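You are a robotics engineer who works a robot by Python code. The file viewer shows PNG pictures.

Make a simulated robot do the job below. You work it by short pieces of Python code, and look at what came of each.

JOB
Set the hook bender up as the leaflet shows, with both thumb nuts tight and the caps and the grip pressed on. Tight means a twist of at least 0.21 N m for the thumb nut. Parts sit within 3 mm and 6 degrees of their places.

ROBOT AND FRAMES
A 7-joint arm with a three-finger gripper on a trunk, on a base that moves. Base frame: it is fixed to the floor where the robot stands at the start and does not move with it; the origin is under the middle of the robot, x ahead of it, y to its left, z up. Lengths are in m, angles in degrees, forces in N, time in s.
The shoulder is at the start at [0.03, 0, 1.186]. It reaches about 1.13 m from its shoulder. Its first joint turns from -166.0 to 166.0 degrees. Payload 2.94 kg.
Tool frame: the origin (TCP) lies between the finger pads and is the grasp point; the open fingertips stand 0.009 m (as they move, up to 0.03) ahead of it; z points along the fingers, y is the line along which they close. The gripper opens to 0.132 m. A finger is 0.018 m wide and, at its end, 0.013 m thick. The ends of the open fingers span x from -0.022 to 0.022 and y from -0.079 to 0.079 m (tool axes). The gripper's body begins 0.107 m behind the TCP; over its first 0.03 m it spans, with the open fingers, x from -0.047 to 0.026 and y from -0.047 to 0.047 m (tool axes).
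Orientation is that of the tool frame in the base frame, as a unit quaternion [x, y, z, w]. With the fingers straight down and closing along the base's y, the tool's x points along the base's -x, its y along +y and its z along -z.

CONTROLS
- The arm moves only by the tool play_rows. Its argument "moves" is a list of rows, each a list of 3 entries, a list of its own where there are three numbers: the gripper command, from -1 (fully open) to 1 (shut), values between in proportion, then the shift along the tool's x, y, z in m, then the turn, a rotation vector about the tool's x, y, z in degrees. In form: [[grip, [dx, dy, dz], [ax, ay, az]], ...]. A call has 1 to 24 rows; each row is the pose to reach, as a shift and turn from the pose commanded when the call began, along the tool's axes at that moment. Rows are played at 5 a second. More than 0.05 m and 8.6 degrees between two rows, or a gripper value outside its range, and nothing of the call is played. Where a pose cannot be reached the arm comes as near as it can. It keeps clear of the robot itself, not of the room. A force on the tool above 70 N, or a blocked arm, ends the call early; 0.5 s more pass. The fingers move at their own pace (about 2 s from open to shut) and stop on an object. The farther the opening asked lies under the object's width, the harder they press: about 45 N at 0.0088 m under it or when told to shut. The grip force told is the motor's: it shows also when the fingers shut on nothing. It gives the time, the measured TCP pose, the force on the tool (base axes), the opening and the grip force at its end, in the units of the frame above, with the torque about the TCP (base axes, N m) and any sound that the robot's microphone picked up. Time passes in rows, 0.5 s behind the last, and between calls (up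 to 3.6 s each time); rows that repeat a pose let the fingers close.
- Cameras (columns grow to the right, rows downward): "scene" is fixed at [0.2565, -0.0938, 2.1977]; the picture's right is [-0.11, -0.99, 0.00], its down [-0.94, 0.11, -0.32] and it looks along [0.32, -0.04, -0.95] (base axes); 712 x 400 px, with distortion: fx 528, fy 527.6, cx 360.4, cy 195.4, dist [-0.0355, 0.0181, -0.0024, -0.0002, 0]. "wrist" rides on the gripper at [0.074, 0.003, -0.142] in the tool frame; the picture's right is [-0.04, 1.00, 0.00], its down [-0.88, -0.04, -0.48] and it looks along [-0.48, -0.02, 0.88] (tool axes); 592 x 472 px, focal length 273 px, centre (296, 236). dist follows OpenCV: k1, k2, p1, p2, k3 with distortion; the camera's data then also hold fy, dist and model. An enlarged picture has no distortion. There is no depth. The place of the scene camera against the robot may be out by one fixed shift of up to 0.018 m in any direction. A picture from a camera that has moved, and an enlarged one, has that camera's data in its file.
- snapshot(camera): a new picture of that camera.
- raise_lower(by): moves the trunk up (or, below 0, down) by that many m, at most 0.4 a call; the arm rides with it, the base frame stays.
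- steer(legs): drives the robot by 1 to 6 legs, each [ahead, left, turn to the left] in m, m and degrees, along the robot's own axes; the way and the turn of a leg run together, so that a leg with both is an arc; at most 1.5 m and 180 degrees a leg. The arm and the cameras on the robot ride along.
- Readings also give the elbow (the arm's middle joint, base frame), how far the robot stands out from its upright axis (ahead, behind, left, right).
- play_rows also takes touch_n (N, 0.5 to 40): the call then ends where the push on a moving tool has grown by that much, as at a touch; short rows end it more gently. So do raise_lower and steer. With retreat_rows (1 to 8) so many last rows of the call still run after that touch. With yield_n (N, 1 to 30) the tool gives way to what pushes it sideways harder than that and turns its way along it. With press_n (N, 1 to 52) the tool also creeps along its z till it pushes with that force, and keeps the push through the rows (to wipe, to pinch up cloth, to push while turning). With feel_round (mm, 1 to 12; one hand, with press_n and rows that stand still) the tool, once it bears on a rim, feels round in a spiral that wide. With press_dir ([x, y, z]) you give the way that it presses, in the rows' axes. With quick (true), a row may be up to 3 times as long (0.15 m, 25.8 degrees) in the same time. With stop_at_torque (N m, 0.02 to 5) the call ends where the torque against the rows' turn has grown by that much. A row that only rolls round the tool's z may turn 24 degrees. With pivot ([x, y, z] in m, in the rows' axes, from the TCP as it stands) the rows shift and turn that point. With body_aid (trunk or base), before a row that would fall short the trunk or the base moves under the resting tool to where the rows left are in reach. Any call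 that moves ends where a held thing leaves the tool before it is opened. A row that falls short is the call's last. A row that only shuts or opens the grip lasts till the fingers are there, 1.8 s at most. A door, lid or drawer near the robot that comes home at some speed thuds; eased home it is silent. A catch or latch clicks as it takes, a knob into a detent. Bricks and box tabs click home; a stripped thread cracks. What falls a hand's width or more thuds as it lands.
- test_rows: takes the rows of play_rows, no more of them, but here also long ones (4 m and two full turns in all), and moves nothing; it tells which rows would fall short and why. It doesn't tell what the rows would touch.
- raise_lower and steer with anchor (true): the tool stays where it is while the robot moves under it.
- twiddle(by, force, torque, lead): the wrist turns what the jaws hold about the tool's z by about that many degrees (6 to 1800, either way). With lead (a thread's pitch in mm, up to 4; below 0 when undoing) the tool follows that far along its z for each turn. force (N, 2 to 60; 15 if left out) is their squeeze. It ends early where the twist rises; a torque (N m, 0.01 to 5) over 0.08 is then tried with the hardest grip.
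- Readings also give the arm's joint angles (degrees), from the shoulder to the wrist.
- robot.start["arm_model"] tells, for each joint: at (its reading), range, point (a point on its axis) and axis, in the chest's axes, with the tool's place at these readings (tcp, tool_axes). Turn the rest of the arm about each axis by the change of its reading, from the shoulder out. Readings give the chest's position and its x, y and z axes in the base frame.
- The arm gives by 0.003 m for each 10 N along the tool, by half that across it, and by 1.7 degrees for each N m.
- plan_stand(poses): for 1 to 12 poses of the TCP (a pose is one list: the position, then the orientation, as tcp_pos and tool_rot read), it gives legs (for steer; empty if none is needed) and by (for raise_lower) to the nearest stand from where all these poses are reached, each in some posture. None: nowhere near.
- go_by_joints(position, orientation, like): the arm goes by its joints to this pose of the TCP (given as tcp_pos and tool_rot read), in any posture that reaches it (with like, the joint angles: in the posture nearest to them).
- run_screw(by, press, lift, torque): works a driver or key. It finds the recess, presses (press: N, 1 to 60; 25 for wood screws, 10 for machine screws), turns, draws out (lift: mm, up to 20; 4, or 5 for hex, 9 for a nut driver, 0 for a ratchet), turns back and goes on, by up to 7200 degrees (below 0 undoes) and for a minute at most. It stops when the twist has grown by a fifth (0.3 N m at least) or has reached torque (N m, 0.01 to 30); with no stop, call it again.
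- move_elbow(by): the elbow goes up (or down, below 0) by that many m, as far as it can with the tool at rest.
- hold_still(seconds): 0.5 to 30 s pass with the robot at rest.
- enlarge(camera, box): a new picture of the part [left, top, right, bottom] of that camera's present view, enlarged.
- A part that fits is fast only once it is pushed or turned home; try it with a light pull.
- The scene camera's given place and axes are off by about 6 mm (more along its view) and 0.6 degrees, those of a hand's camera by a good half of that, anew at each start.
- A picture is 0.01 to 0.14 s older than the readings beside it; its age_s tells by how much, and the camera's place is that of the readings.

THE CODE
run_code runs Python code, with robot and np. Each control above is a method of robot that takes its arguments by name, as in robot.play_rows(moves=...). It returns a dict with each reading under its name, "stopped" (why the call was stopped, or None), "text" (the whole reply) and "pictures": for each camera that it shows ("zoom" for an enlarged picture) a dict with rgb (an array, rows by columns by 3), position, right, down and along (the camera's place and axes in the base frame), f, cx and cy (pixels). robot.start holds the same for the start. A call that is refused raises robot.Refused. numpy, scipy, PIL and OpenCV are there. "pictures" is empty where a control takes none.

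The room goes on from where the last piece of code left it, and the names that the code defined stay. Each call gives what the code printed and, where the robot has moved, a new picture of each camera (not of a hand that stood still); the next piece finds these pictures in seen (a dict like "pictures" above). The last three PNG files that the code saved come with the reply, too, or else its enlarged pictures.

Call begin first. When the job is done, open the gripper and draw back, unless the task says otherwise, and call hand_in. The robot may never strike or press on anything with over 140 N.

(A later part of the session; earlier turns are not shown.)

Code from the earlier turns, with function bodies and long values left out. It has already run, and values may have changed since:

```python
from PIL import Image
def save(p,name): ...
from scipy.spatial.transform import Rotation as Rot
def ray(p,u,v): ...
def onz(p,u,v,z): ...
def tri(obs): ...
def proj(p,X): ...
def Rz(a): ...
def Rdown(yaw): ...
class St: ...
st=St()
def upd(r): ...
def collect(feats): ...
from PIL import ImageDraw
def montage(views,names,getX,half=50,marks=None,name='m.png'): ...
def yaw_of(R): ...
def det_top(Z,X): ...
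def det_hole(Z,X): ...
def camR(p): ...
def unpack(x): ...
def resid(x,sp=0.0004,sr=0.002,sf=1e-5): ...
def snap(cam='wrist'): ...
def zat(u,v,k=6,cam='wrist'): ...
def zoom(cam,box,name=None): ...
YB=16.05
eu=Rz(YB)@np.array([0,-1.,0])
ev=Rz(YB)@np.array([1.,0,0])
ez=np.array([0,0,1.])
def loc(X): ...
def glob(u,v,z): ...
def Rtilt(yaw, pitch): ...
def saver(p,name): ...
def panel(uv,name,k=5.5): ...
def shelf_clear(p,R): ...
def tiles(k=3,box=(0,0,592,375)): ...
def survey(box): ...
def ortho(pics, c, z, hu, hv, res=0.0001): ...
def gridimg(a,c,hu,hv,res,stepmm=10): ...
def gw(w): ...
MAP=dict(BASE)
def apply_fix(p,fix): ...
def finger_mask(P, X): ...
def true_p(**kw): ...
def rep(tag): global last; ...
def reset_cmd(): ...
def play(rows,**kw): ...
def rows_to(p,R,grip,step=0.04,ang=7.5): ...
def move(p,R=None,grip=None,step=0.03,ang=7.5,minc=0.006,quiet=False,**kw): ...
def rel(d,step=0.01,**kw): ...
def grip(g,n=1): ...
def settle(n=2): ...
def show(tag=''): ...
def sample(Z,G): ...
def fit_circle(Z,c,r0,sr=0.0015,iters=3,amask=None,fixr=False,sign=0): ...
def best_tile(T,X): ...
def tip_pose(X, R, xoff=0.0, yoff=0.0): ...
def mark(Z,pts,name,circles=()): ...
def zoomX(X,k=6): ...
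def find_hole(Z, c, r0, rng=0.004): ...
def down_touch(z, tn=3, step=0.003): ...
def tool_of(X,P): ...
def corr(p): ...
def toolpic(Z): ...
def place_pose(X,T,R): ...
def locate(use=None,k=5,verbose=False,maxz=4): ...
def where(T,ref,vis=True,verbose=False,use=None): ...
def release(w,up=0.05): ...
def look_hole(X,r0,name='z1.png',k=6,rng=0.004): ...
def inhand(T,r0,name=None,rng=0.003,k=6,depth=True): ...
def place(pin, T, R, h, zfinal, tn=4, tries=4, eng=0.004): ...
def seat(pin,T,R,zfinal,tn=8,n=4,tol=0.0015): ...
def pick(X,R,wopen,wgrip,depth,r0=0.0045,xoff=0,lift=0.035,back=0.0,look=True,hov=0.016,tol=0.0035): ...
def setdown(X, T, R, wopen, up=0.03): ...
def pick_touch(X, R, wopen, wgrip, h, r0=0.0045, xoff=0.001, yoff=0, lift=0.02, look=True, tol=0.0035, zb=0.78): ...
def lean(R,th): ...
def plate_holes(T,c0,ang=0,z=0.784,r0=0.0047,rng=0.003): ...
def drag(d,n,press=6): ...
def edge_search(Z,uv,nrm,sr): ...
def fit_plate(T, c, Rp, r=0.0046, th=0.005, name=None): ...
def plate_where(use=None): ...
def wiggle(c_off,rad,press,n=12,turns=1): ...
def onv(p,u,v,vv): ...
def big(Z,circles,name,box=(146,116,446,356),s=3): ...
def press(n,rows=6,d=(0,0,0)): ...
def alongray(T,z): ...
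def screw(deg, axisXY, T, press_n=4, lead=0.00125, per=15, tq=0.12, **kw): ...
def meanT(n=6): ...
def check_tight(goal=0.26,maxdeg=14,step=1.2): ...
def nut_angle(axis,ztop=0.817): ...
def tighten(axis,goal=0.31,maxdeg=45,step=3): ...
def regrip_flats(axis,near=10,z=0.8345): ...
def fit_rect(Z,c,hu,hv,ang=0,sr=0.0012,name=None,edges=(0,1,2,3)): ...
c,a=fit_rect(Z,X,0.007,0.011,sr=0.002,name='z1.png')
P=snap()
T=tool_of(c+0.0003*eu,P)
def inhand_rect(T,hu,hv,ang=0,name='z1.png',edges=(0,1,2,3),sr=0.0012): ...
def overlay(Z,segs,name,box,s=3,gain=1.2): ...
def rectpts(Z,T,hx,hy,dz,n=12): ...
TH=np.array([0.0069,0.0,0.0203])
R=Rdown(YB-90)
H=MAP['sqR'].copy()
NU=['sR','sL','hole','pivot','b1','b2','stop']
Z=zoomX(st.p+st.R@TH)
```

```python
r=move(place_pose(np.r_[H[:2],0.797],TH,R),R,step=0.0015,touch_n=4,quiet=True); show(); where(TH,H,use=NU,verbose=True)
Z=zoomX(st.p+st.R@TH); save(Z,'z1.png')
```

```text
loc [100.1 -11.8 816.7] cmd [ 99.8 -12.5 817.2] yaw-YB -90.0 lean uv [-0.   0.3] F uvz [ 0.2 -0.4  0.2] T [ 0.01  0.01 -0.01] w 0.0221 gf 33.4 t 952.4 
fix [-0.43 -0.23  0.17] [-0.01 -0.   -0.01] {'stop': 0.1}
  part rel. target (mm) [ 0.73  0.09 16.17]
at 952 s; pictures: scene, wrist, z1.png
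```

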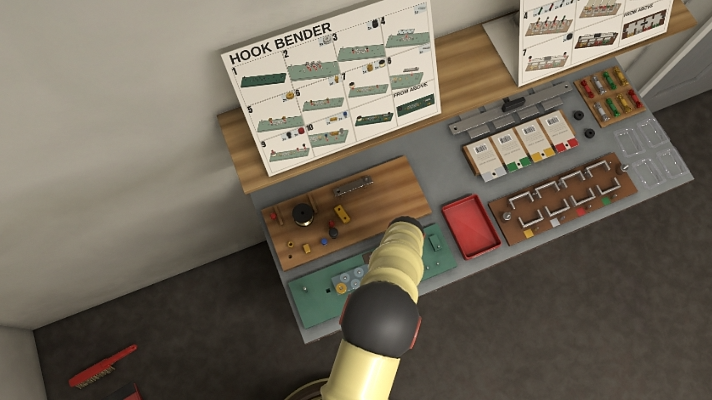

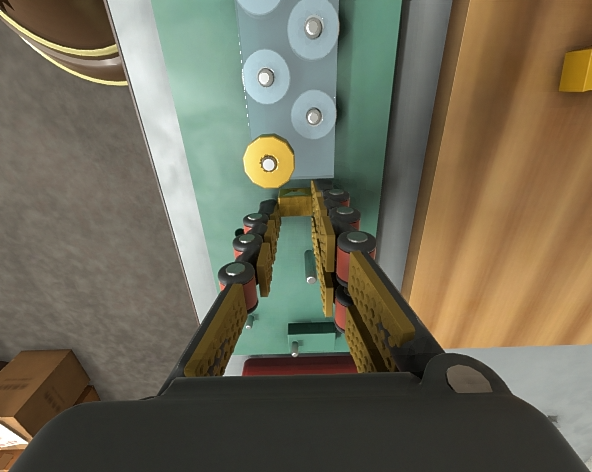

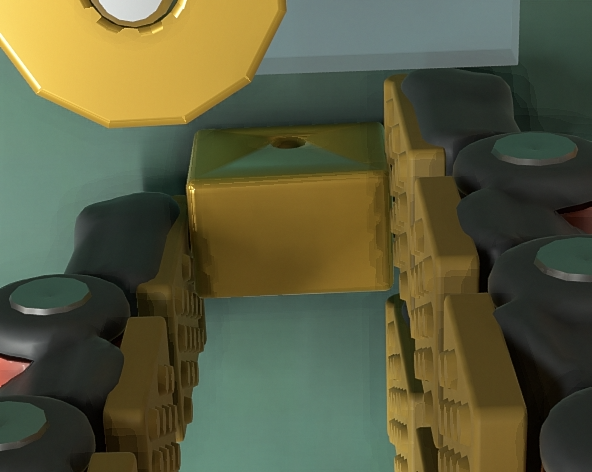

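```python
r=press(6,6); print([l for l in r['text'].split('\n')][-2:]); release(0.030,0.07)
R=Rdown(YB+90); X=glob(-0.1055,0.112,0.797)
move(glob(0.0,0.04,0.90),Rdown(YB)); move(tip_pose(X+ez*0.06,R,-0.0065),R,grip=gw(0.032)); move(tip_pose(X+ez*0.012,R,-0.0065),R,step=0.01); settle(1); show()
Z=zoomX(X); c,a=fit_rect(Z,X,0.0069,0.011,sr=0.002,name='z1.png',edges=(1,2,3))
assert np.linalg.norm(c-X)<0.003 and abs(a)<4
r=move(tip_pose(c-ez*0.009,R,-0.0065),R,step=0.003,touch_n=3,quiet=True); show()
assert not r['stopped']
grip(gw(0.014)); settle(2); show(); P=snap(); T=tool_of(c,P)
r=rel([0,0,0.018],step=0.002,touch_n=12); show(); rel([0,0,0.015]); show()
TH,ra=inhand_rect(T,0.0069,0.011,edges=(1,2,3)); TH[1]=0
Z=zoomX(st.p+st.R@TH)
overlay(Z,[(rectpts(Z,TH,0.007,0.011,0),'cyan'),(rectpts(Z,TH,0.007,0.011,0.0165),'red'),(rectpts(Z,TH,0.005,0.005,0.0333),'blue')],'z2.png',(160,60,440,320),4)
```

```text
press loc [100.2 -11.7 816.7] cmd [ 99.8 -12.5 816.7] yaw-YB -90.0 lean uv [-0.1  0.2] F uvz [-0.  -2.2  5. ] T [-0.04  0.05 -0.01] w 0.0221 gf 34.1 t 953.8 
['chest position: [0.0053, -0.0006, 1.1927]', 'chest axes: [[1.0, 0.0, -0.0042], [0.0, 1.0, 0.0009], [0.0042, -0.0009, 1.0]]']
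 loc [-97.7 113.9 837.8] cmd [-98.7 112.4 838.3] yaw-YB 89.8 lean uv [ 0.2 -0. ] F uvz [-0.2 -0.9 -0.3] T [ 0.    0.03 -0.04] w 0.0323 gf 0.0 t 965.7 
rect [-105.55  112.03  797.  ] ang 0.16 size 13.80 x 21.94 q 0.98
 loc [-97.9 113.1 818.4] cmd [-98.8 112.2 817.7] yaw-YB 89.8 lean uv [ 0.2 -0. ] F uvz [-1.3 -0.4 -0.7] T [-0.04  0.01  0.02] w 0.0323 gf 0.2 t 967.5 
 loc [-97.7 112.6 818.6] cmd [-98.8 112.2 817.7] yaw-YB 90.0 lean uv [ 0.  -0.4] F uvz [-2.2 -2.7  1. ] T [0.04 0.07 0.04] w 0.0221 gf 33.2 t 969.3 
 loc [-96.8 111.5 833. ] cmd [-98.5 112.1 835.2] yaw-YB 89.9 lean uv [ 0.2 -0.1] F uvz [-0.6 -0.  -0.5] T [-0.01 -0.01 -0.03] w 0.0221 gf 33.4 t 971.8 
 loc [-96.8 112.  847. ] cmd [-98.3 112.1 849.8] yaw-YB 89.9 lean uv [ 0.2 -0.3] F uvz [-0.1 -0.7 -0.5] T [0.05 0.01 0.01] w 0.0221 gf 33.3 t 972.6 
rect [-104.    111.92  826.4 ] ang -0.57 size 13.80 x 21.87 q 0.91
in hand [-7.11  0.11 21.1 ] rel ang -90.48
at 973 s; pictures: scene, wrist, z1.png, z2.png
```

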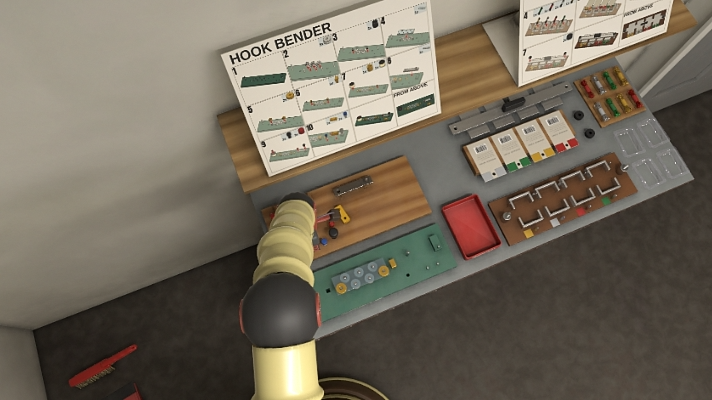

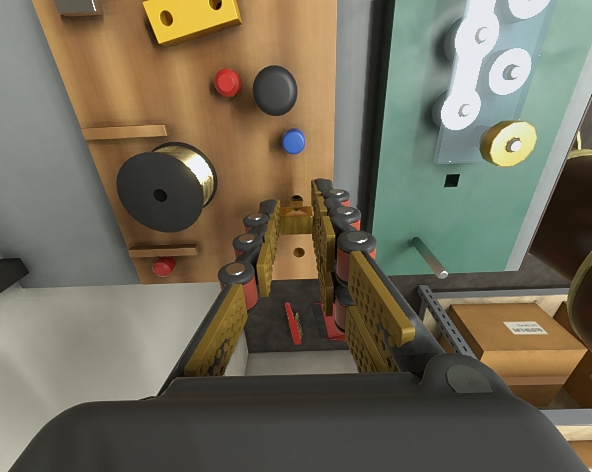

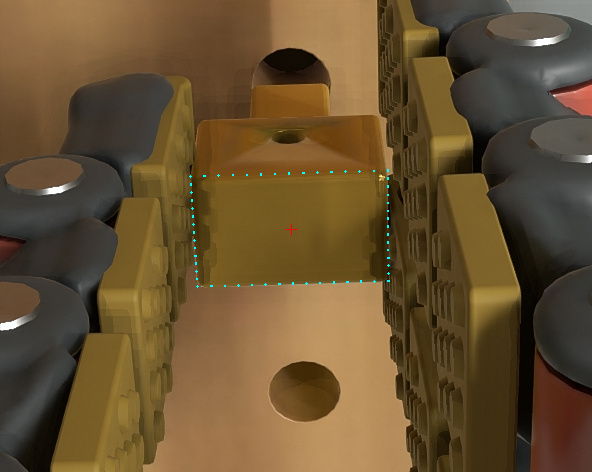

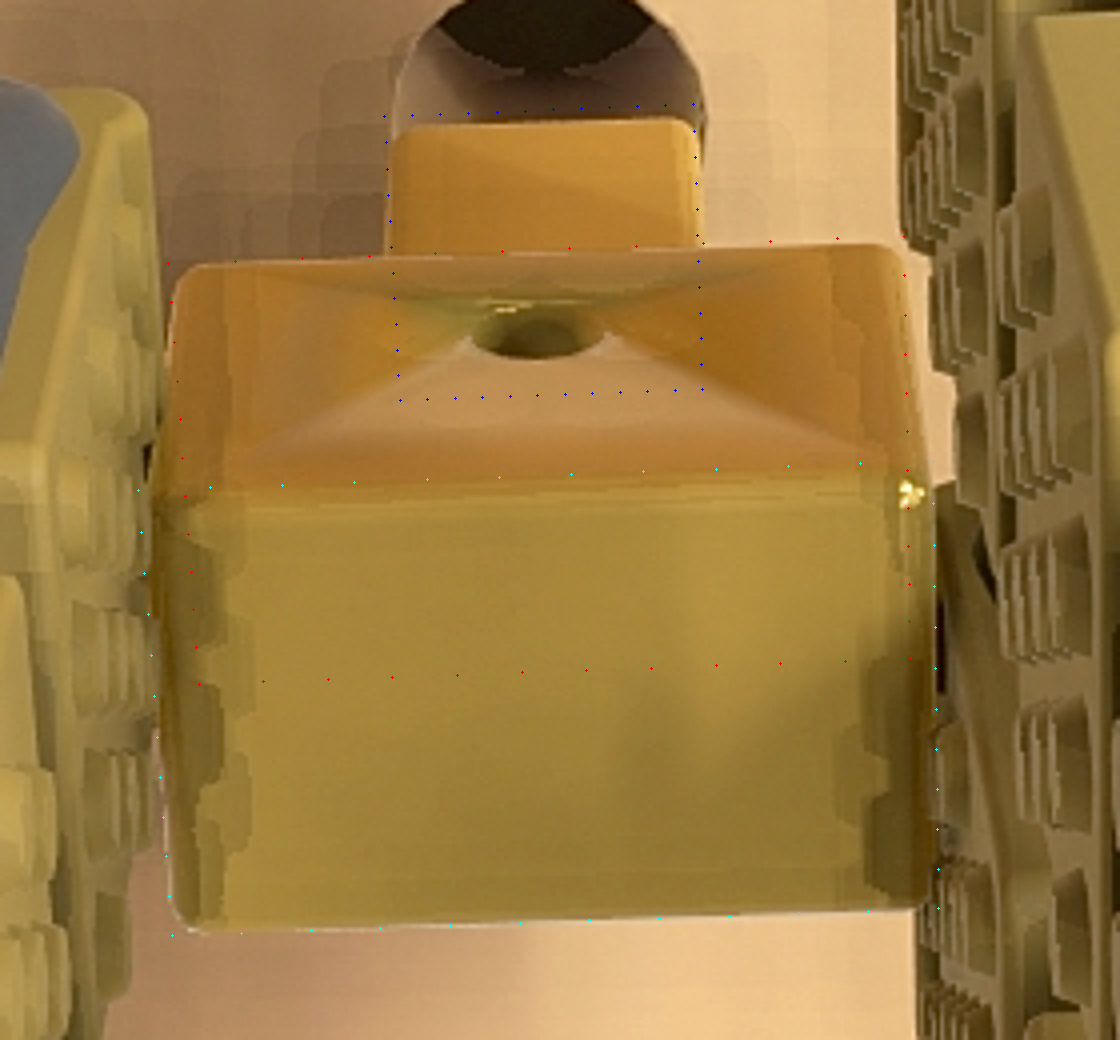

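```python
TH[0]-=0.0002; TH[1]=0.0001
move(glob(-0.09,0.08,0.90),Rdown(YB+90)); move(glob(-0.09,0.02,0.905),Rdown(YB)); R=Rdown(YB-90+0.3)
H=MAP['sqL'].copy(); H[2]=0.7803
move(place_pose(H+ez*0.085,TH,R),R); move(place_pose(H+ez*0.05,TH,R),R,step=0.01); move(place_pose(H+ez*0.044,TH,R),R,step=0.005); move(place_pose(H+ez*0.038,TH,R),R,step=0.005); show()
r=move(place_pose(np.r_[H[:2],0.797],TH,R),R,step=0.0015,touch_n=4,quiet=True); show(); where(TH,H,use=['post','sR','sL'],verbose=True)
Z=zoomX(st.p+st.R@TH); save(Z,'z1.png')
```

```text
loc [-101.9  -12.2  838.5] cmd [-100.3  -12.6  839.3] yaw-YB -90.0 lean uv [ 0.  -0.3] F uvz [ 0.5 -0.4 -1.3] T [-0.01 -0.01  0.  ] w 0.0221 gf 33.7 t 982.3 
 loc [-99.4 -12.  819. ] cmd [-100.1  -12.6  818.2] yaw-YB -89.8 lean uv [-0.1 -0.2] F uvz [-1.6 -0.7  1. ] T [0.1  0.08 0.01] w 0.0221 gf 33.5 t 985.6 
fix [-0.02  0.09 -0.02] [-0. -0.  0.] {'post': 0.0}
  part rel. target (mm) [ 0.44  0.4  16.84]
at 986 s; pictures: scene, wrist, z1.png
```

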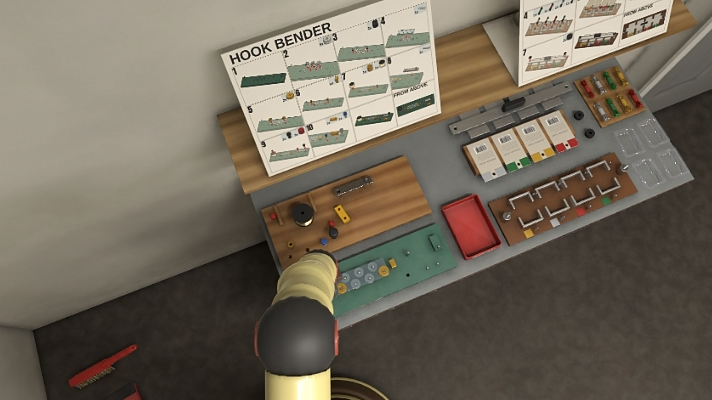

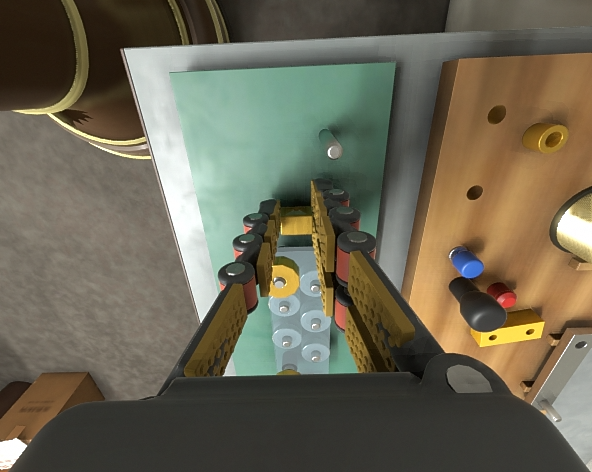

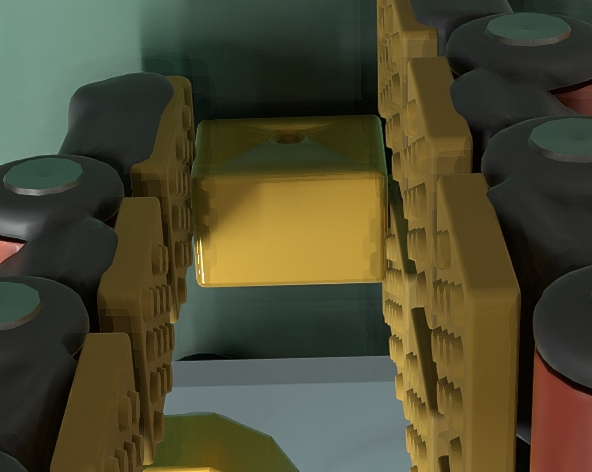

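```python
r=press(6,6); release(0.030,0.08)
R=Rdown(YB); move(glob(-0.11,0.05,0.90),Rdown(YB-20)); move(tip_pose(glob(-0.142,0.12,0.83),R),R,grip=gw(0.026))
T=pick(glob(-0.142,0.1405,0.7937),R,0.026,0.009,0.008,r0=0.00445,lift=0.03); print(T); TH=inhand(T,0.00445,'z2.png',depth=False)
```

```text
press loc [-99.5 -11.9 819. ] cmd [-100.1  -12.6  819. ] yaw-YB -89.8 lean uv [ 0.  -0.3] F uvz [-2.4 -1.6  7.6] T [0.08 0.1  0.  ] w 0.0221 gf 33.5 t 987.0 
seen at [-141.8  139.8  793.7] r 4.425 q 0.96
down loc [-142.3  140.1  815.5] cmd [-141.9  139.8  815.3] yaw-YB -0.1 lean uv [-0.1  0.2] F uvz [-0.2  0.3  0.2] T [-0.01  0.05 -0.03] w 0.0256 gf 0.1 t 998.0 
gripped loc [-142.3  139.9  816. ] cmd [-141.9  139.8  815.3] yaw-YB -0.1 lean uv [0.  0.2] F uvz [ 0.6 -0.2  0.4] T [-0.01  0.    0.  ] w 0.0145 gf 21.0 t 999.9 
lifted loc [-142.2  139.8  845.5] cmd [-141.9  139.8  845.3] yaw-YB -0.1 lean uv [0.  0.2] F uvz [ 0.2 -0.1  0.1] T [-0.02  0.01  0.02] w 0.0145 gf 21.9 t 1001.1 
[ 0.0002 -0.0007  0.0222]
in hand [ 0.21  0.75 22.2 ] r 4.508 q 0.59
at 1001 s; pictures: scene, wrist, z1.png, z2.png
```

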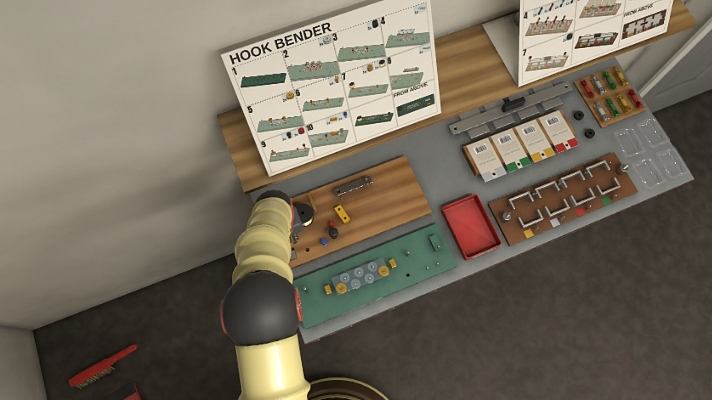

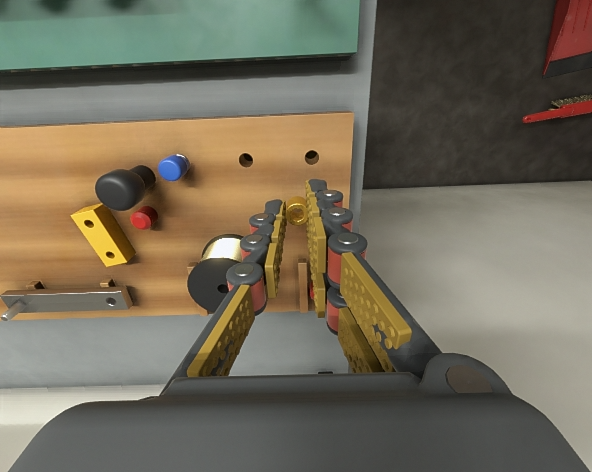

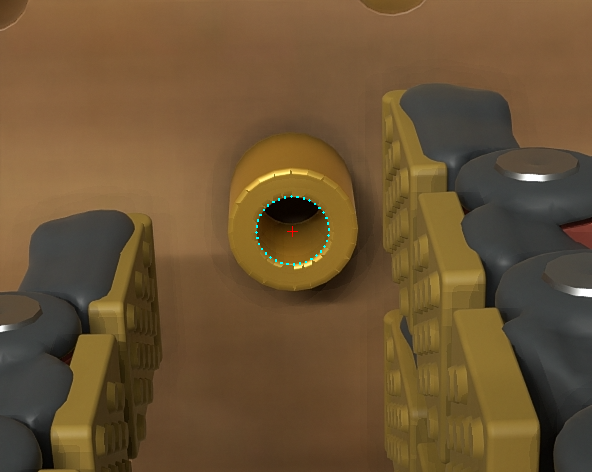

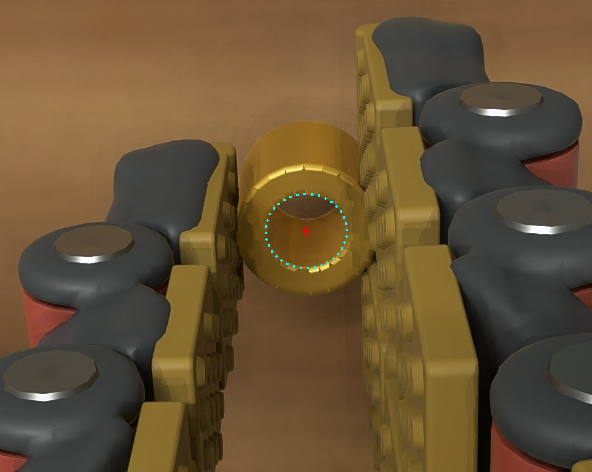

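```python
move(glob(-0.13,0.08,0.895),R); move(place_pose(MAP['pivot']+ez*0.06,TH,R),R)
place(MAP['pivot'],TH,R,0.014,0.7937,tries=6); top=seat(MAP['pivot'],TH,R,0.7937); zoom('wrist',[226,140,366,252],'z0.png')
assert top<0.797
release(0.024,0.07)
R=Rtilt(YB,11); move(glob(0.0,0.05,0.91),Rdown(YB),grip=gw(0.068)); move(tip_pose(glob(-0.082,0.13,0.86),R),R); move(tip_pose(glob(-0.082,0.18,0.84),R),R,step=0.015); settle(1); show(); print(shelf_clear(st.p,st.R))
X=glob(-0.082,0.203,0.819); Z=zoomX(X,3.5); c,r,q=find_hole(Z,X,0.0045); print(loc(c),r,q); c2,r2,q2=fit_circle(Z,c,0.028,sr=0.0015,amask=lambda A:np.sin(A)>0.1); print(loc(c2),r2,q2)
cb,rb,qb=fit_circle(Z,np.r_[c2[:2],0.780],r2,sr=0.002,amask=lambda A:np.sin(A)<-0.6,fixr=True); print(loc(cb),rb,qb)
mark(Z,[c],'z1.png',[(c,r),(c2,r2),(cb,rb)])
```

```text
try 0 loc [139.5  -2.7 816.4] cmd [140.3  -3.3 816. ] yaw-YB -0.1 lean uv [0.1 0.1] F uvz [ 0.4  1.4 -0.4] T [-0.01 -0.06 -0.02] w 0.0145 gf 21.7 t 1012.1 
top z 794.2
top z 794.2
 loc [-82.  173.4 869.5] cmd [-82.  174.3 869. ] yaw-YB -0.0 lean uv [-0.1 10.7] F uvz [-0.6  0.9  0.2] T [0.   0.01 0.01] w 0.0676 gf 0.1 t 1021.2 
0.014728346650332815
[-0.0815  0.2039  0.819 ] 0.004575583654055798 1.0
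[-0.0815  0.2039  0.819 ] 0.028057260015641544 0.9047619047619048
[-0.0816  0.2032  0.78  ] 0.028057260015641544 0.9230769230769231
at 1021 s; pictures: scene, wrist, z0.png, z1.png
```

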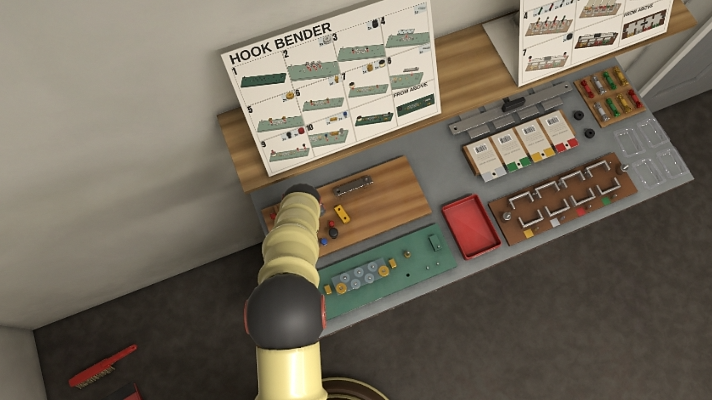

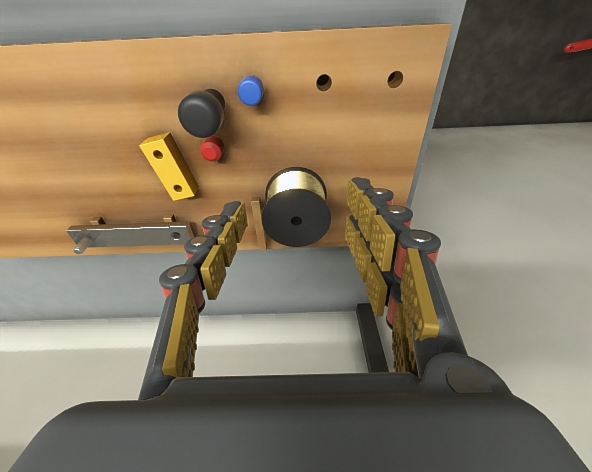

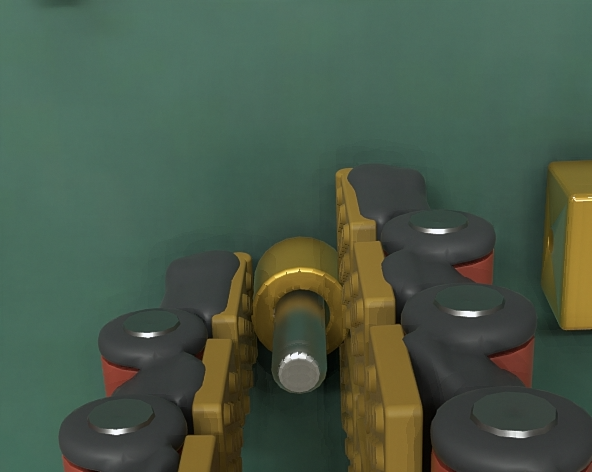

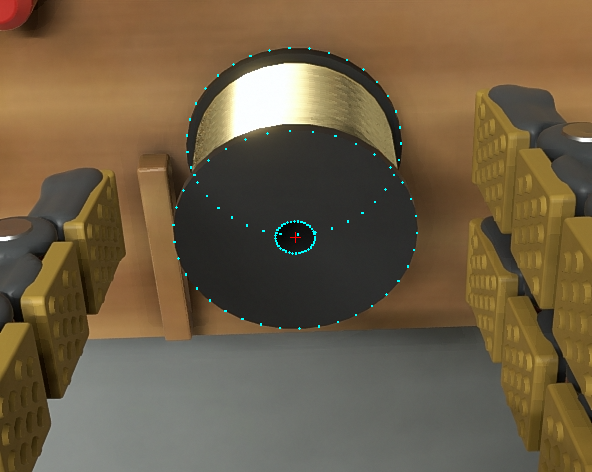

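```python
EXT56=0.0287
R=Rtilt(YB,12); X=glob(-0.0816,0.2032,0.820)
G=X-ez*0.0015-R@np.array([0,0,EXT56-0.012])
move(G+ez*0.018-ev*0.004,R,grip=gw(0.066),step=0.01); show(); print(shelf_clear(st.p,st.R))
r=move(G,R,step=0.003,touch_n=3,quiet=True); show(); print(shelf_clear(st.p,st.R))
assert not r['stopped']
grip(gw(0.047)); settle(3); show(); P=snap(); T=tool_of(X,P); print(T)
rel(ez*0.012-ev*0.002,step=0.003); show(); settle(3); print(st.r['mean force'])
Z=zoomX(st.p+st.R@T,3.3); Xs=Z['tcp']+Z['Rt']@T
c,r,q=find_hole(Z,Xs,0.00455); print(tool_of(c,Z)*1000,r,q)
cb,rb,qb=fit_circle(Z,c-ez*0.040,0.028,sr=0.003,amask=lambda A:np.sin(A)<-0.75,fixr=True); print('bottom-top',(loc(cb)-loc(c))*1000,qb)
mark(Z,[c],'z1.png',[(c,r),(c,0.028),(cb,rb)])
```

```text
loc [-81.8 195.7 853.3] cmd [-81.6 195.7 852.9] yaw-YB 0.0 lean uv [ 0.1 12.1] F uvz [-0.3 -0.4  0.5] T [-0.01  0.01  0.01] w 0.0658 gf 0.1 t 1022.7 
0.015033137983041595
 loc [-82.3 198.5 834.3] cmd [-81.7 199.6 834.8] yaw-YB -0.1 lean uv [ 0.1 12.1] F uvz [ 0.2 -1.2  0.4] T [-0.02  0.05  0.04] w 0.0658 gf 0.0 t 1024.7 
0.01551742907412531
 loc [-82.2 198.3 834.7] cmd [-81.7 199.6 834.8] yaw-YB 0.0 lean uv [ 0.1 11.8] F uvz [-0.9 -0.4  0.5] T [0.03 0.04 0.02] w 0.0549 gf 33.4 t 1026.6 
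[-0.0012 -0.0005  0.0152]
 loc [-82.1 198.  847.2] cmd [-81.7 197.6 846.8] yaw-YB 0.0 lean uv [ 0.1 11.8] F uvz [ 0.4  0.3 -4.1] T [-0.04  0.03 -0.01] w 0.0549 gf 34.1 t 1028.0 
[-0.08, -0.23, -4.01]
[-0.4969  0.384  15.0096] 0.004540818224991779 1.0
bottom-top [  0.0041   0.2127 -40.    ] 1.0
at 1029 s; pictures: scene, wrist, z1.png
```

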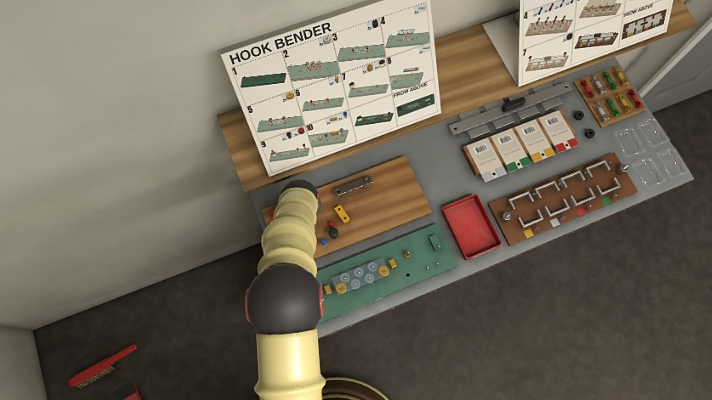

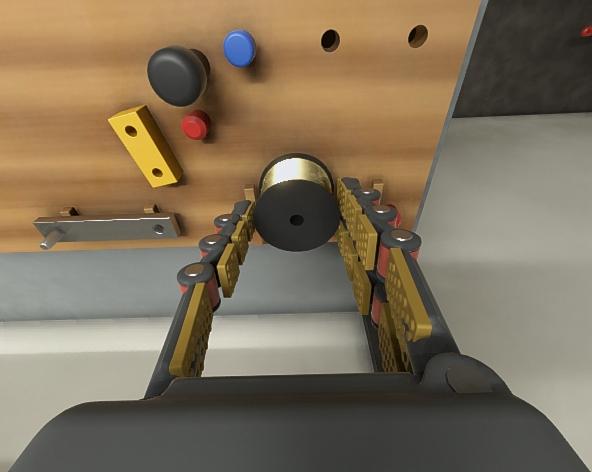

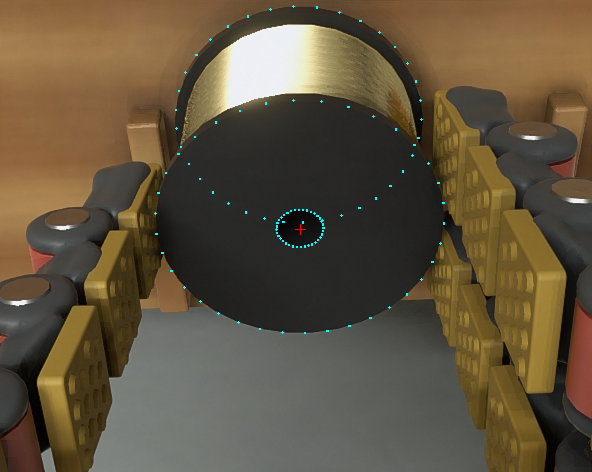

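```python
TH=tool_of(c,Z); st.load=np.array([0,0,-4.0])
def play(rows,**kw):
    r=upd(robot.play_rows(moves=rows,**kw)); st.grip=rows[-1][0]
    d=st.Rc@np.array(rows[-1][1]); rv=np.array(rows[-1][2]); L=np.linalg.norm(d)
    snd=[l for l in r['text'].split('\n') if any(w in l.lower() for w in('sound','heard','micro','click','thud','crack'))]
    if snd: print('SOUND',snd)
    if any(k in kw for k in('press_n','yield_n','feel_round','pivot','retreat_rows')): reset_cmd(); return r
    if r['stopped']:
        if np.linalg.norm(rv)>1 or L<1e-6 or 'as much as was asked' not in r['stopped']: reset_cmd(); return r
        e=d/L; st.c=st.c+e*((st.p-st.c)@e); st.P=st.P+e**2*1.1e-3**2; return r
    st.c=st.c+d; st.Rc=st.Rc@Rot.from_rotvec(rv,degrees=True).as_matrix()
    if L>0.0009 or np.linalg.norm(rv)>0.5:
        st.P=st.P+(np.sqrt(st.Pr)*L)**2+(0.0001)**2; st.Pr+=(0.0004)**2+(0.002*np.radians(np.linalg.norm(rv)))**2
        Fn=np.linalg.norm(st.F-st.load)
        if np.linalg.norm(st.p-st.c)>0.006 and Fn<4:
            print('off by',((st.p-st.c)*1000).round(1),[l for l in r['text'].split('\n') if 'short' in l]); reset_cmd(); return r
        if Fn<3.0:
            K=st.P/(st.P+1.1e-3**2); st.c=st.c+K*(st.p-st.c); st.P=st.P*(1-K)
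            k=st.Pr/(st.Pr+0.003**2); st.Rc=st.Rc@Rot.from_rotvec(k*Rot.from_matrix(st.Rc.T@st.R).as_rotvec()).as_matrix(); st.Pr*=1-k
    return r
move(place_pose(glob(-0.10,0.14,0.86),TH,R),R,step=0.012); move(place_pose(glob(-0.135,0.08,0.893),TH,R),R,step=0.012)
move(place_pose(MAP['post']+ez*0.06,TH,R),R,step=0.012); move(place_pose(MAP['post']+ez*0.05,TH,R),R,step=0.005); show()
def spool_look():
    Z=zoomX(st.p+st.R@TH-ez*0.008,3.1); Xs=Z['tcp']+Z['Rt']@TH
    c,r,q=find_hole(Z,Xs,0.00455); print(tool_of(c,Z)*1000,r,q)
    cb,rb,qb=fit_circle(Z,c-ez*0.040,0.028,sr=0.003,amask=lambda A:np.sin(A)<-0.7,fixr=True); print('bottom-top',(loc(cb)-loc(c))*1000,qb)
    mark(Z,[c],'z1.png',[(c,r),(c,0.028),(cb,rb)]); return tool_of(c,Z),tool_of(cb,Z)
TH,TB=spool_look(); where(TB,MAP['post'],use=['sL','sR','hole','pivot'],verbose=True)
```

```text
loc [-143.7    4.2  896.1] cmd [-146.1    4.   896.6] yaw-YB 0.0 lean uv [ 0.1 11.8] F uvz [-0.5  0.5 -4.3] T [-0.02 -0.03  0.01] w 0.0549 gf 34.2 t 1034.9 
[-0.5109  0.3924 15.0125] 0.004538180785540796 1.0
bottom-top [ -0.0504   0.201  -40.    ] 1.0
fix [-0.13  0.91  0.46] [-0.04 -0.01  0.02] {'sL': 0.4, 'sR': 0.4}
  part rel. target (mm) [ 1.98  0.53 10.06]
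at 1035 s; pictures: scene, wrist, z1.png
```

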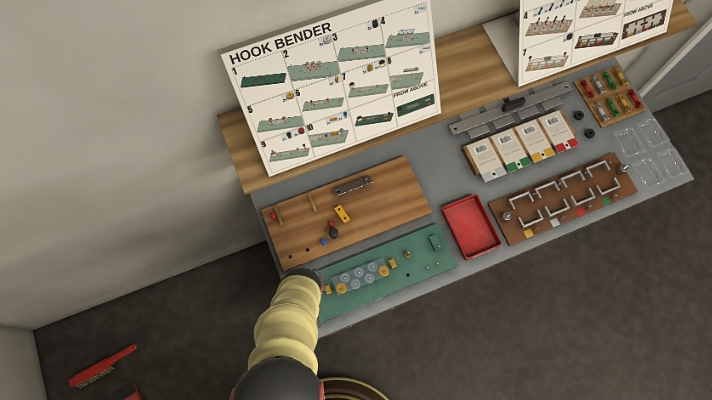

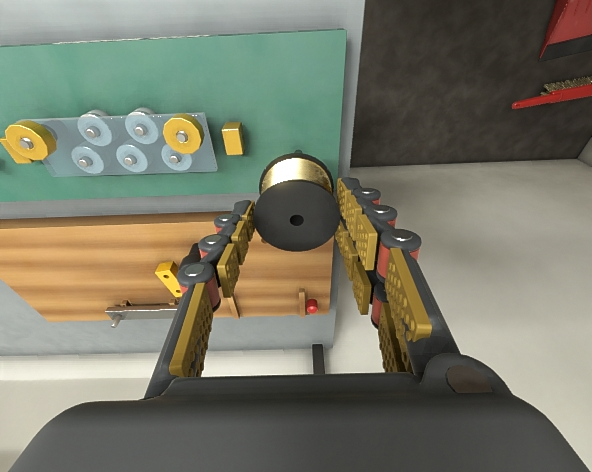

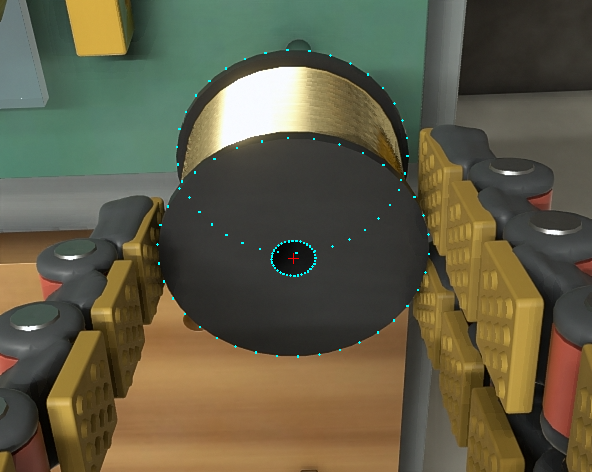

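```python
pin=MAP['post']; Tm=(TH+TB+R.T@ez*0.04)/2
for i in range(6):
    move(place_pose(pin+ez*0.044,Tm,R),R,step=0.005)
    r=move(place_pose(np.r_[pin[:2],0.856],Tm,R),R,step=0.002,touch_n=3,quiet=True); show('try %d'%i)
    bz=(st.p+st.R@TB)[2]
    if bz<pin[2]-0.004: break
    where(TB,pin,use=['sL','sR','hole','pivot']); rel([0,0,0.003])
else: raise RuntimeError('not on')
top=seat(pin,Tm,R,0.8198,tn=5,n=6); settle(3); print(st.r['mean force']); spool_look()
```

```text
try 0 loc [-146.3    4.   885. ] cmd [-146.3    4.   885. ] yaw-YB 0.0 lean uv [ 0.1 12. ] F uvz [ 0.4  1.  -4.8] T [-0.01  0.01 -0.01] w 0.0549 gf 34.4 t 1037.2 STOP stopped in row 4: the force on the tool changed by as much a
  part rel. target (mm) [ 0.6   0.51 -1.04]
try 1 loc [-146.1    3.7  886.6] cmd [-146.4    3.8  886.6] yaw-YB -0.1 lean uv [ 0.2 11.9] F uvz [-0.2 -0.7 -3.7] T [-0.04 -0.01  0.03] w 0.0549 gf 34.0 t 1039.8 STOP stopped in row 5: the force on the tool changed by as much a
  part rel. target (mm) [ 0.26  0.79 -0.96]
try 2 loc [-145.4    4.3  870.3] cmd [-146.3    3.9  870.5] yaw-YB 0.0 lean uv [ 0.2 11.8] F uvz [ 0.6 -0.1 -4.3] T [-0.03  0.02  0.01] w 0.0549 gf 34.5 t 1043.5 
seat loc [-145.6    3.1  858.2] cmd [-146.3    3.9  858.2] yaw-YB 0.0 lean uv [ 0.2 11.9] F uvz [-0.6  0.7 -3.7] T [ 0.01  0.02 -0.01] w 0.0549 gf 34.2 t 1045.7 STOP stopped in row 9: the force on the tool changed by as much a
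seat loc [-147.1    4.5  833.6] cmd [-146.4    3.9  833.9] yaw-YB 0.0 lean uv [ 0.2 11.8] F uvz [ 0.3  0.3 -3.8] T [ 0.04  0.03 -0.01] w 0.0549 gf 34.2 t 1048.5 
top z 819.0
[-0.36, 0.13, -3.91]
[-0.4155  0.4178 14.9923] 0.004426215382563373 0.6111111111111112
bottom-top [  0.0346   0.3644 -40.    ] 0.9545454545454546
at 1049 s; pictures: scene, wrist, z1.png
```

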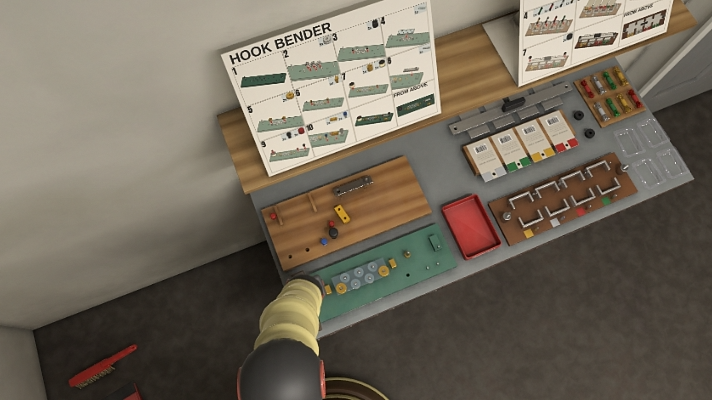

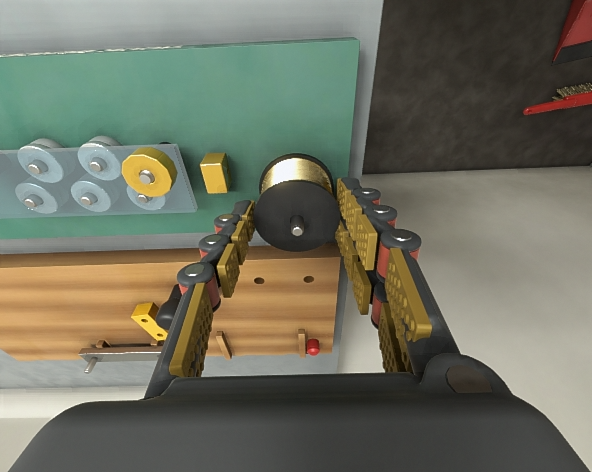

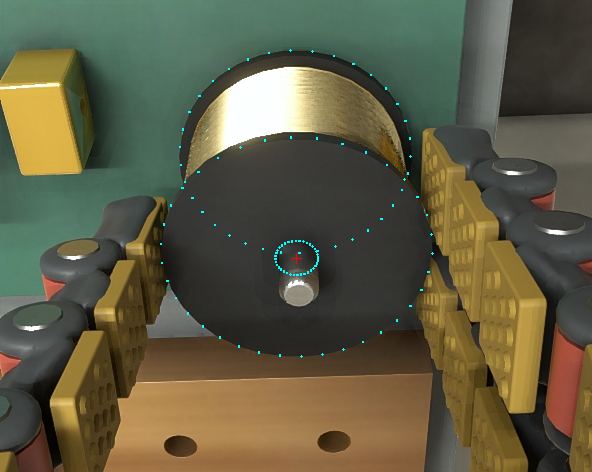

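```python
r=rel([0,0,-0.005],step=0.0012,touch_n=4,quiet=True); show(); st.load=np.zeros(3)
grip(gw(0.066)); settle(1); rel(-st.Rc[:,2]*0.02,step=0.006); rel([0,0,0.05],step=0.02)
move(glob(0.18,0.0,0.89),Rdown(YB),grip=gw(0.126)); settle(1)
P=locate(use=['sR','hole','pivot','b1','b2','stop'],verbose=True); fx=st.fix
Z=apply_fix(zoomX(glob(0.205,-0.015,0.794),3),fx); gridimg(ortho(Z,(0.2,-0.015),0.794,0.06,0.05,0.00012),(0.2,-0.015),0.06,0.05,0.00012).save('z0.png')
R=Rtilt(YB,17); move(glob(0.076,0.10,0.87),R); move(glob(0.076,0.205,0.835),R,step=0.015); settle(1); show(); print(shelf_clear(st.p,st.R))
LT=tiles(5,(190,160,410,250))
gridimg(ortho(LT,(0.076,0.233),0.794,0.07,0.03,0.0001),(0.076,0.233),0.07,0.03,0.0001).save('z1.png')
```

```text
loc [-147.1    4.4  833.4] cmd [-146.4    3.9  833.4] yaw-YB 0.0 lean uv [ 0.2 11.9] F uvz [ 0.2  0.3 -2.9] T [ 0.02  0.01 -0.02] w 0.0549 gf 33.2 t 1050.3 STOP stopped in row 3: the force on the tool changed by as much a
fix [ 0.73 -0.22  0.55] [ 0.01 -0.   -0.02] {'pivot': 0.4, 'stop': 0.2, 'b2': 0.2, 'b1': 0.1, 'sR': 0.3}
 loc [ 76.6 204.9 834.2] cmd [ 76.1 205.  834.8] yaw-YB -0.0 lean uv [-0.1 16.8] F uvz [-0.5  0.1 -0.4] T [ 0.    0.02 -0.01] w 0.1256 gf 0.0 t 1062.4 
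0.02937186080632459
at 1062 s; pictures: scene, wrist, z0.png, z1.png
```

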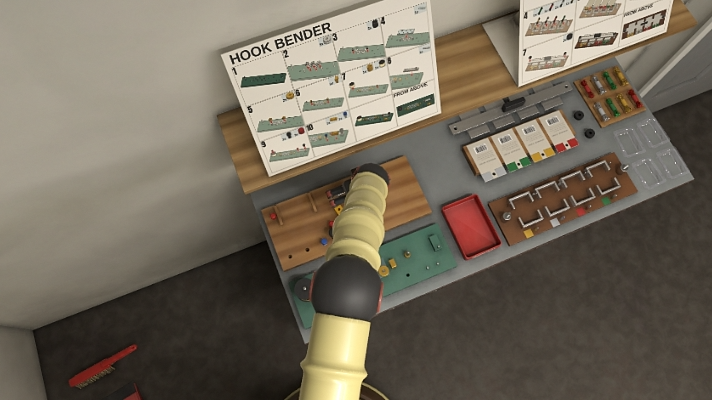

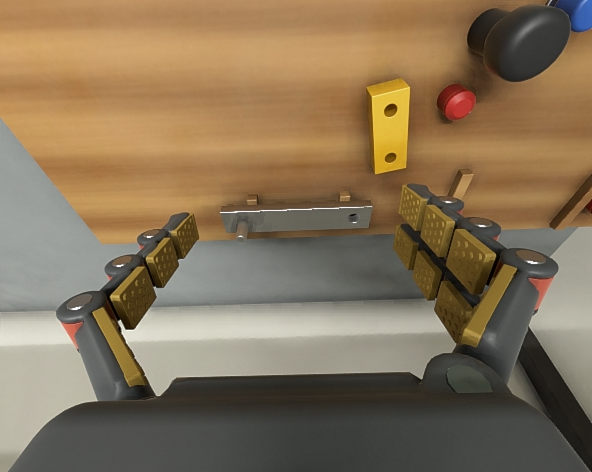

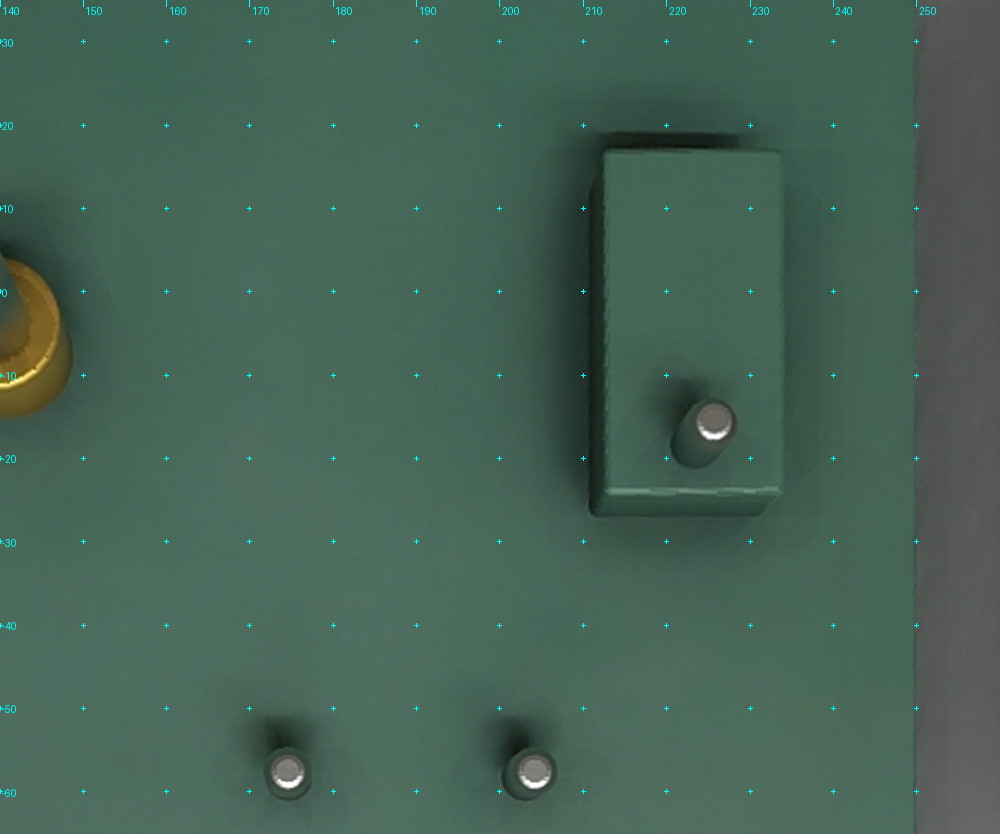

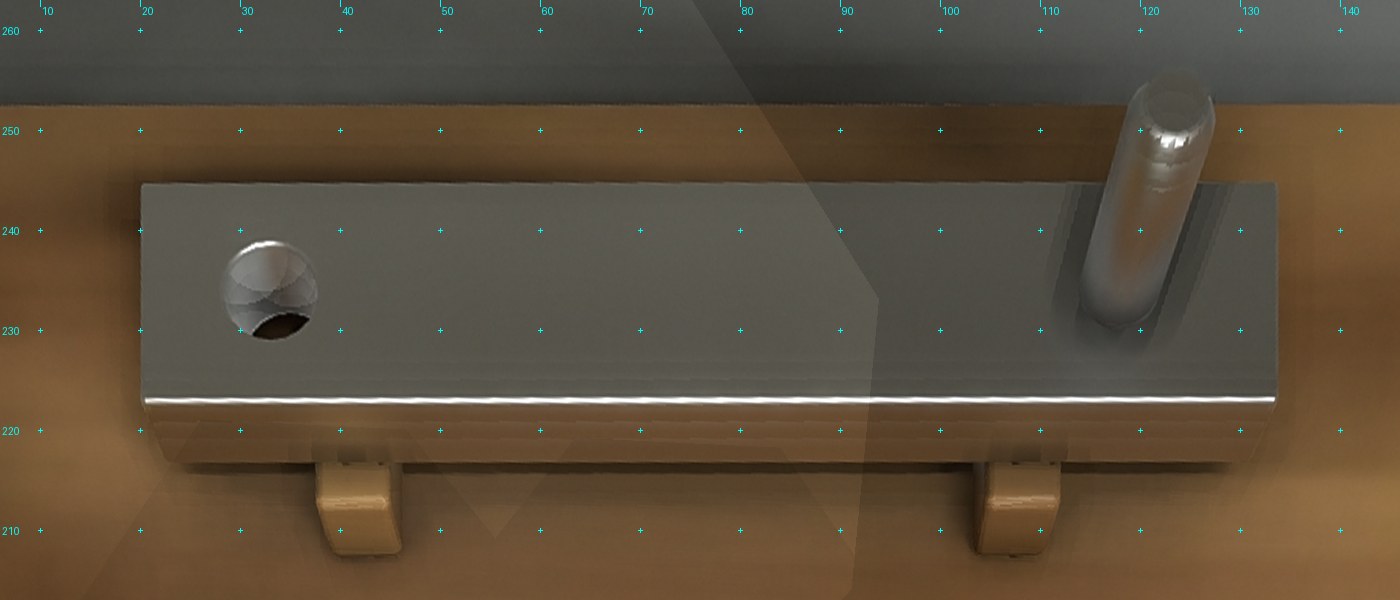

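```python
def ext(w): return 0.0297-(0.0749-np.sqrt(0.0749**2-(w/2-0.014)**2))
X=glob(0.0768,0.2338,0.794)
tipc=X-ez*0.0035+R[:,2]*(0.0030/abs(R[2,2]))
G=tipc-R[:,2]*ext(0.114)
move(G+ez*0.016-ev*0.003,R,grip=gw(0.124),step=0.01); show(); print(shelf_clear(st.p,st.R))
r=move(G,R,step=0.003,touch_n=3,quiet=True); show(); print(shelf_clear(st.p,st.R)); zoom('wrist',[176,150,416,300],'z0.png')
assert not r['stopped']
grip(gw(0.107)); settle(3); show(); P=snap(); T=tool_of(X,P); print(T); zoom('wrist',[176,150,416,300],'z1.png')
```

```text
loc [ 76.8 227.2 818.8] cmd [ 76.8 227.  818.9] yaw-YB -0.2 lean uv [-0.2 17. ] F uvz [ 0.5 -0.5 -0.5] T [ 0.    0.02 -0.01] w 0.1236 gf 0.0 t 1063.9 
0.013158888189355969
 loc [ 76.3 231.5 803.8] cmd [ 76.7 230.2 803.1] yaw-YB -0.2 lean uv [-0.2 17. ] F uvz [0.6 0.  1.3] T [-0.03  0.    0.03] w 0.1236 gf 0.1 t 1065.7 
0.01014519860474538
 loc [ 76.4 231.4 803.4] cmd [ 76.7 230.2 803.1] yaw-YB -0.0 lean uv [-0.3 16.9] F uvz [-1.2  0.3 -0.3] T [ 0.03 -0.01 -0.01] w 0.1123 gf 25.9 t 1067.3 
[ 0.0003 -0.0002  0.0097]
at 1067 s; pictures: scene, wrist, z0.png, z1.png
```

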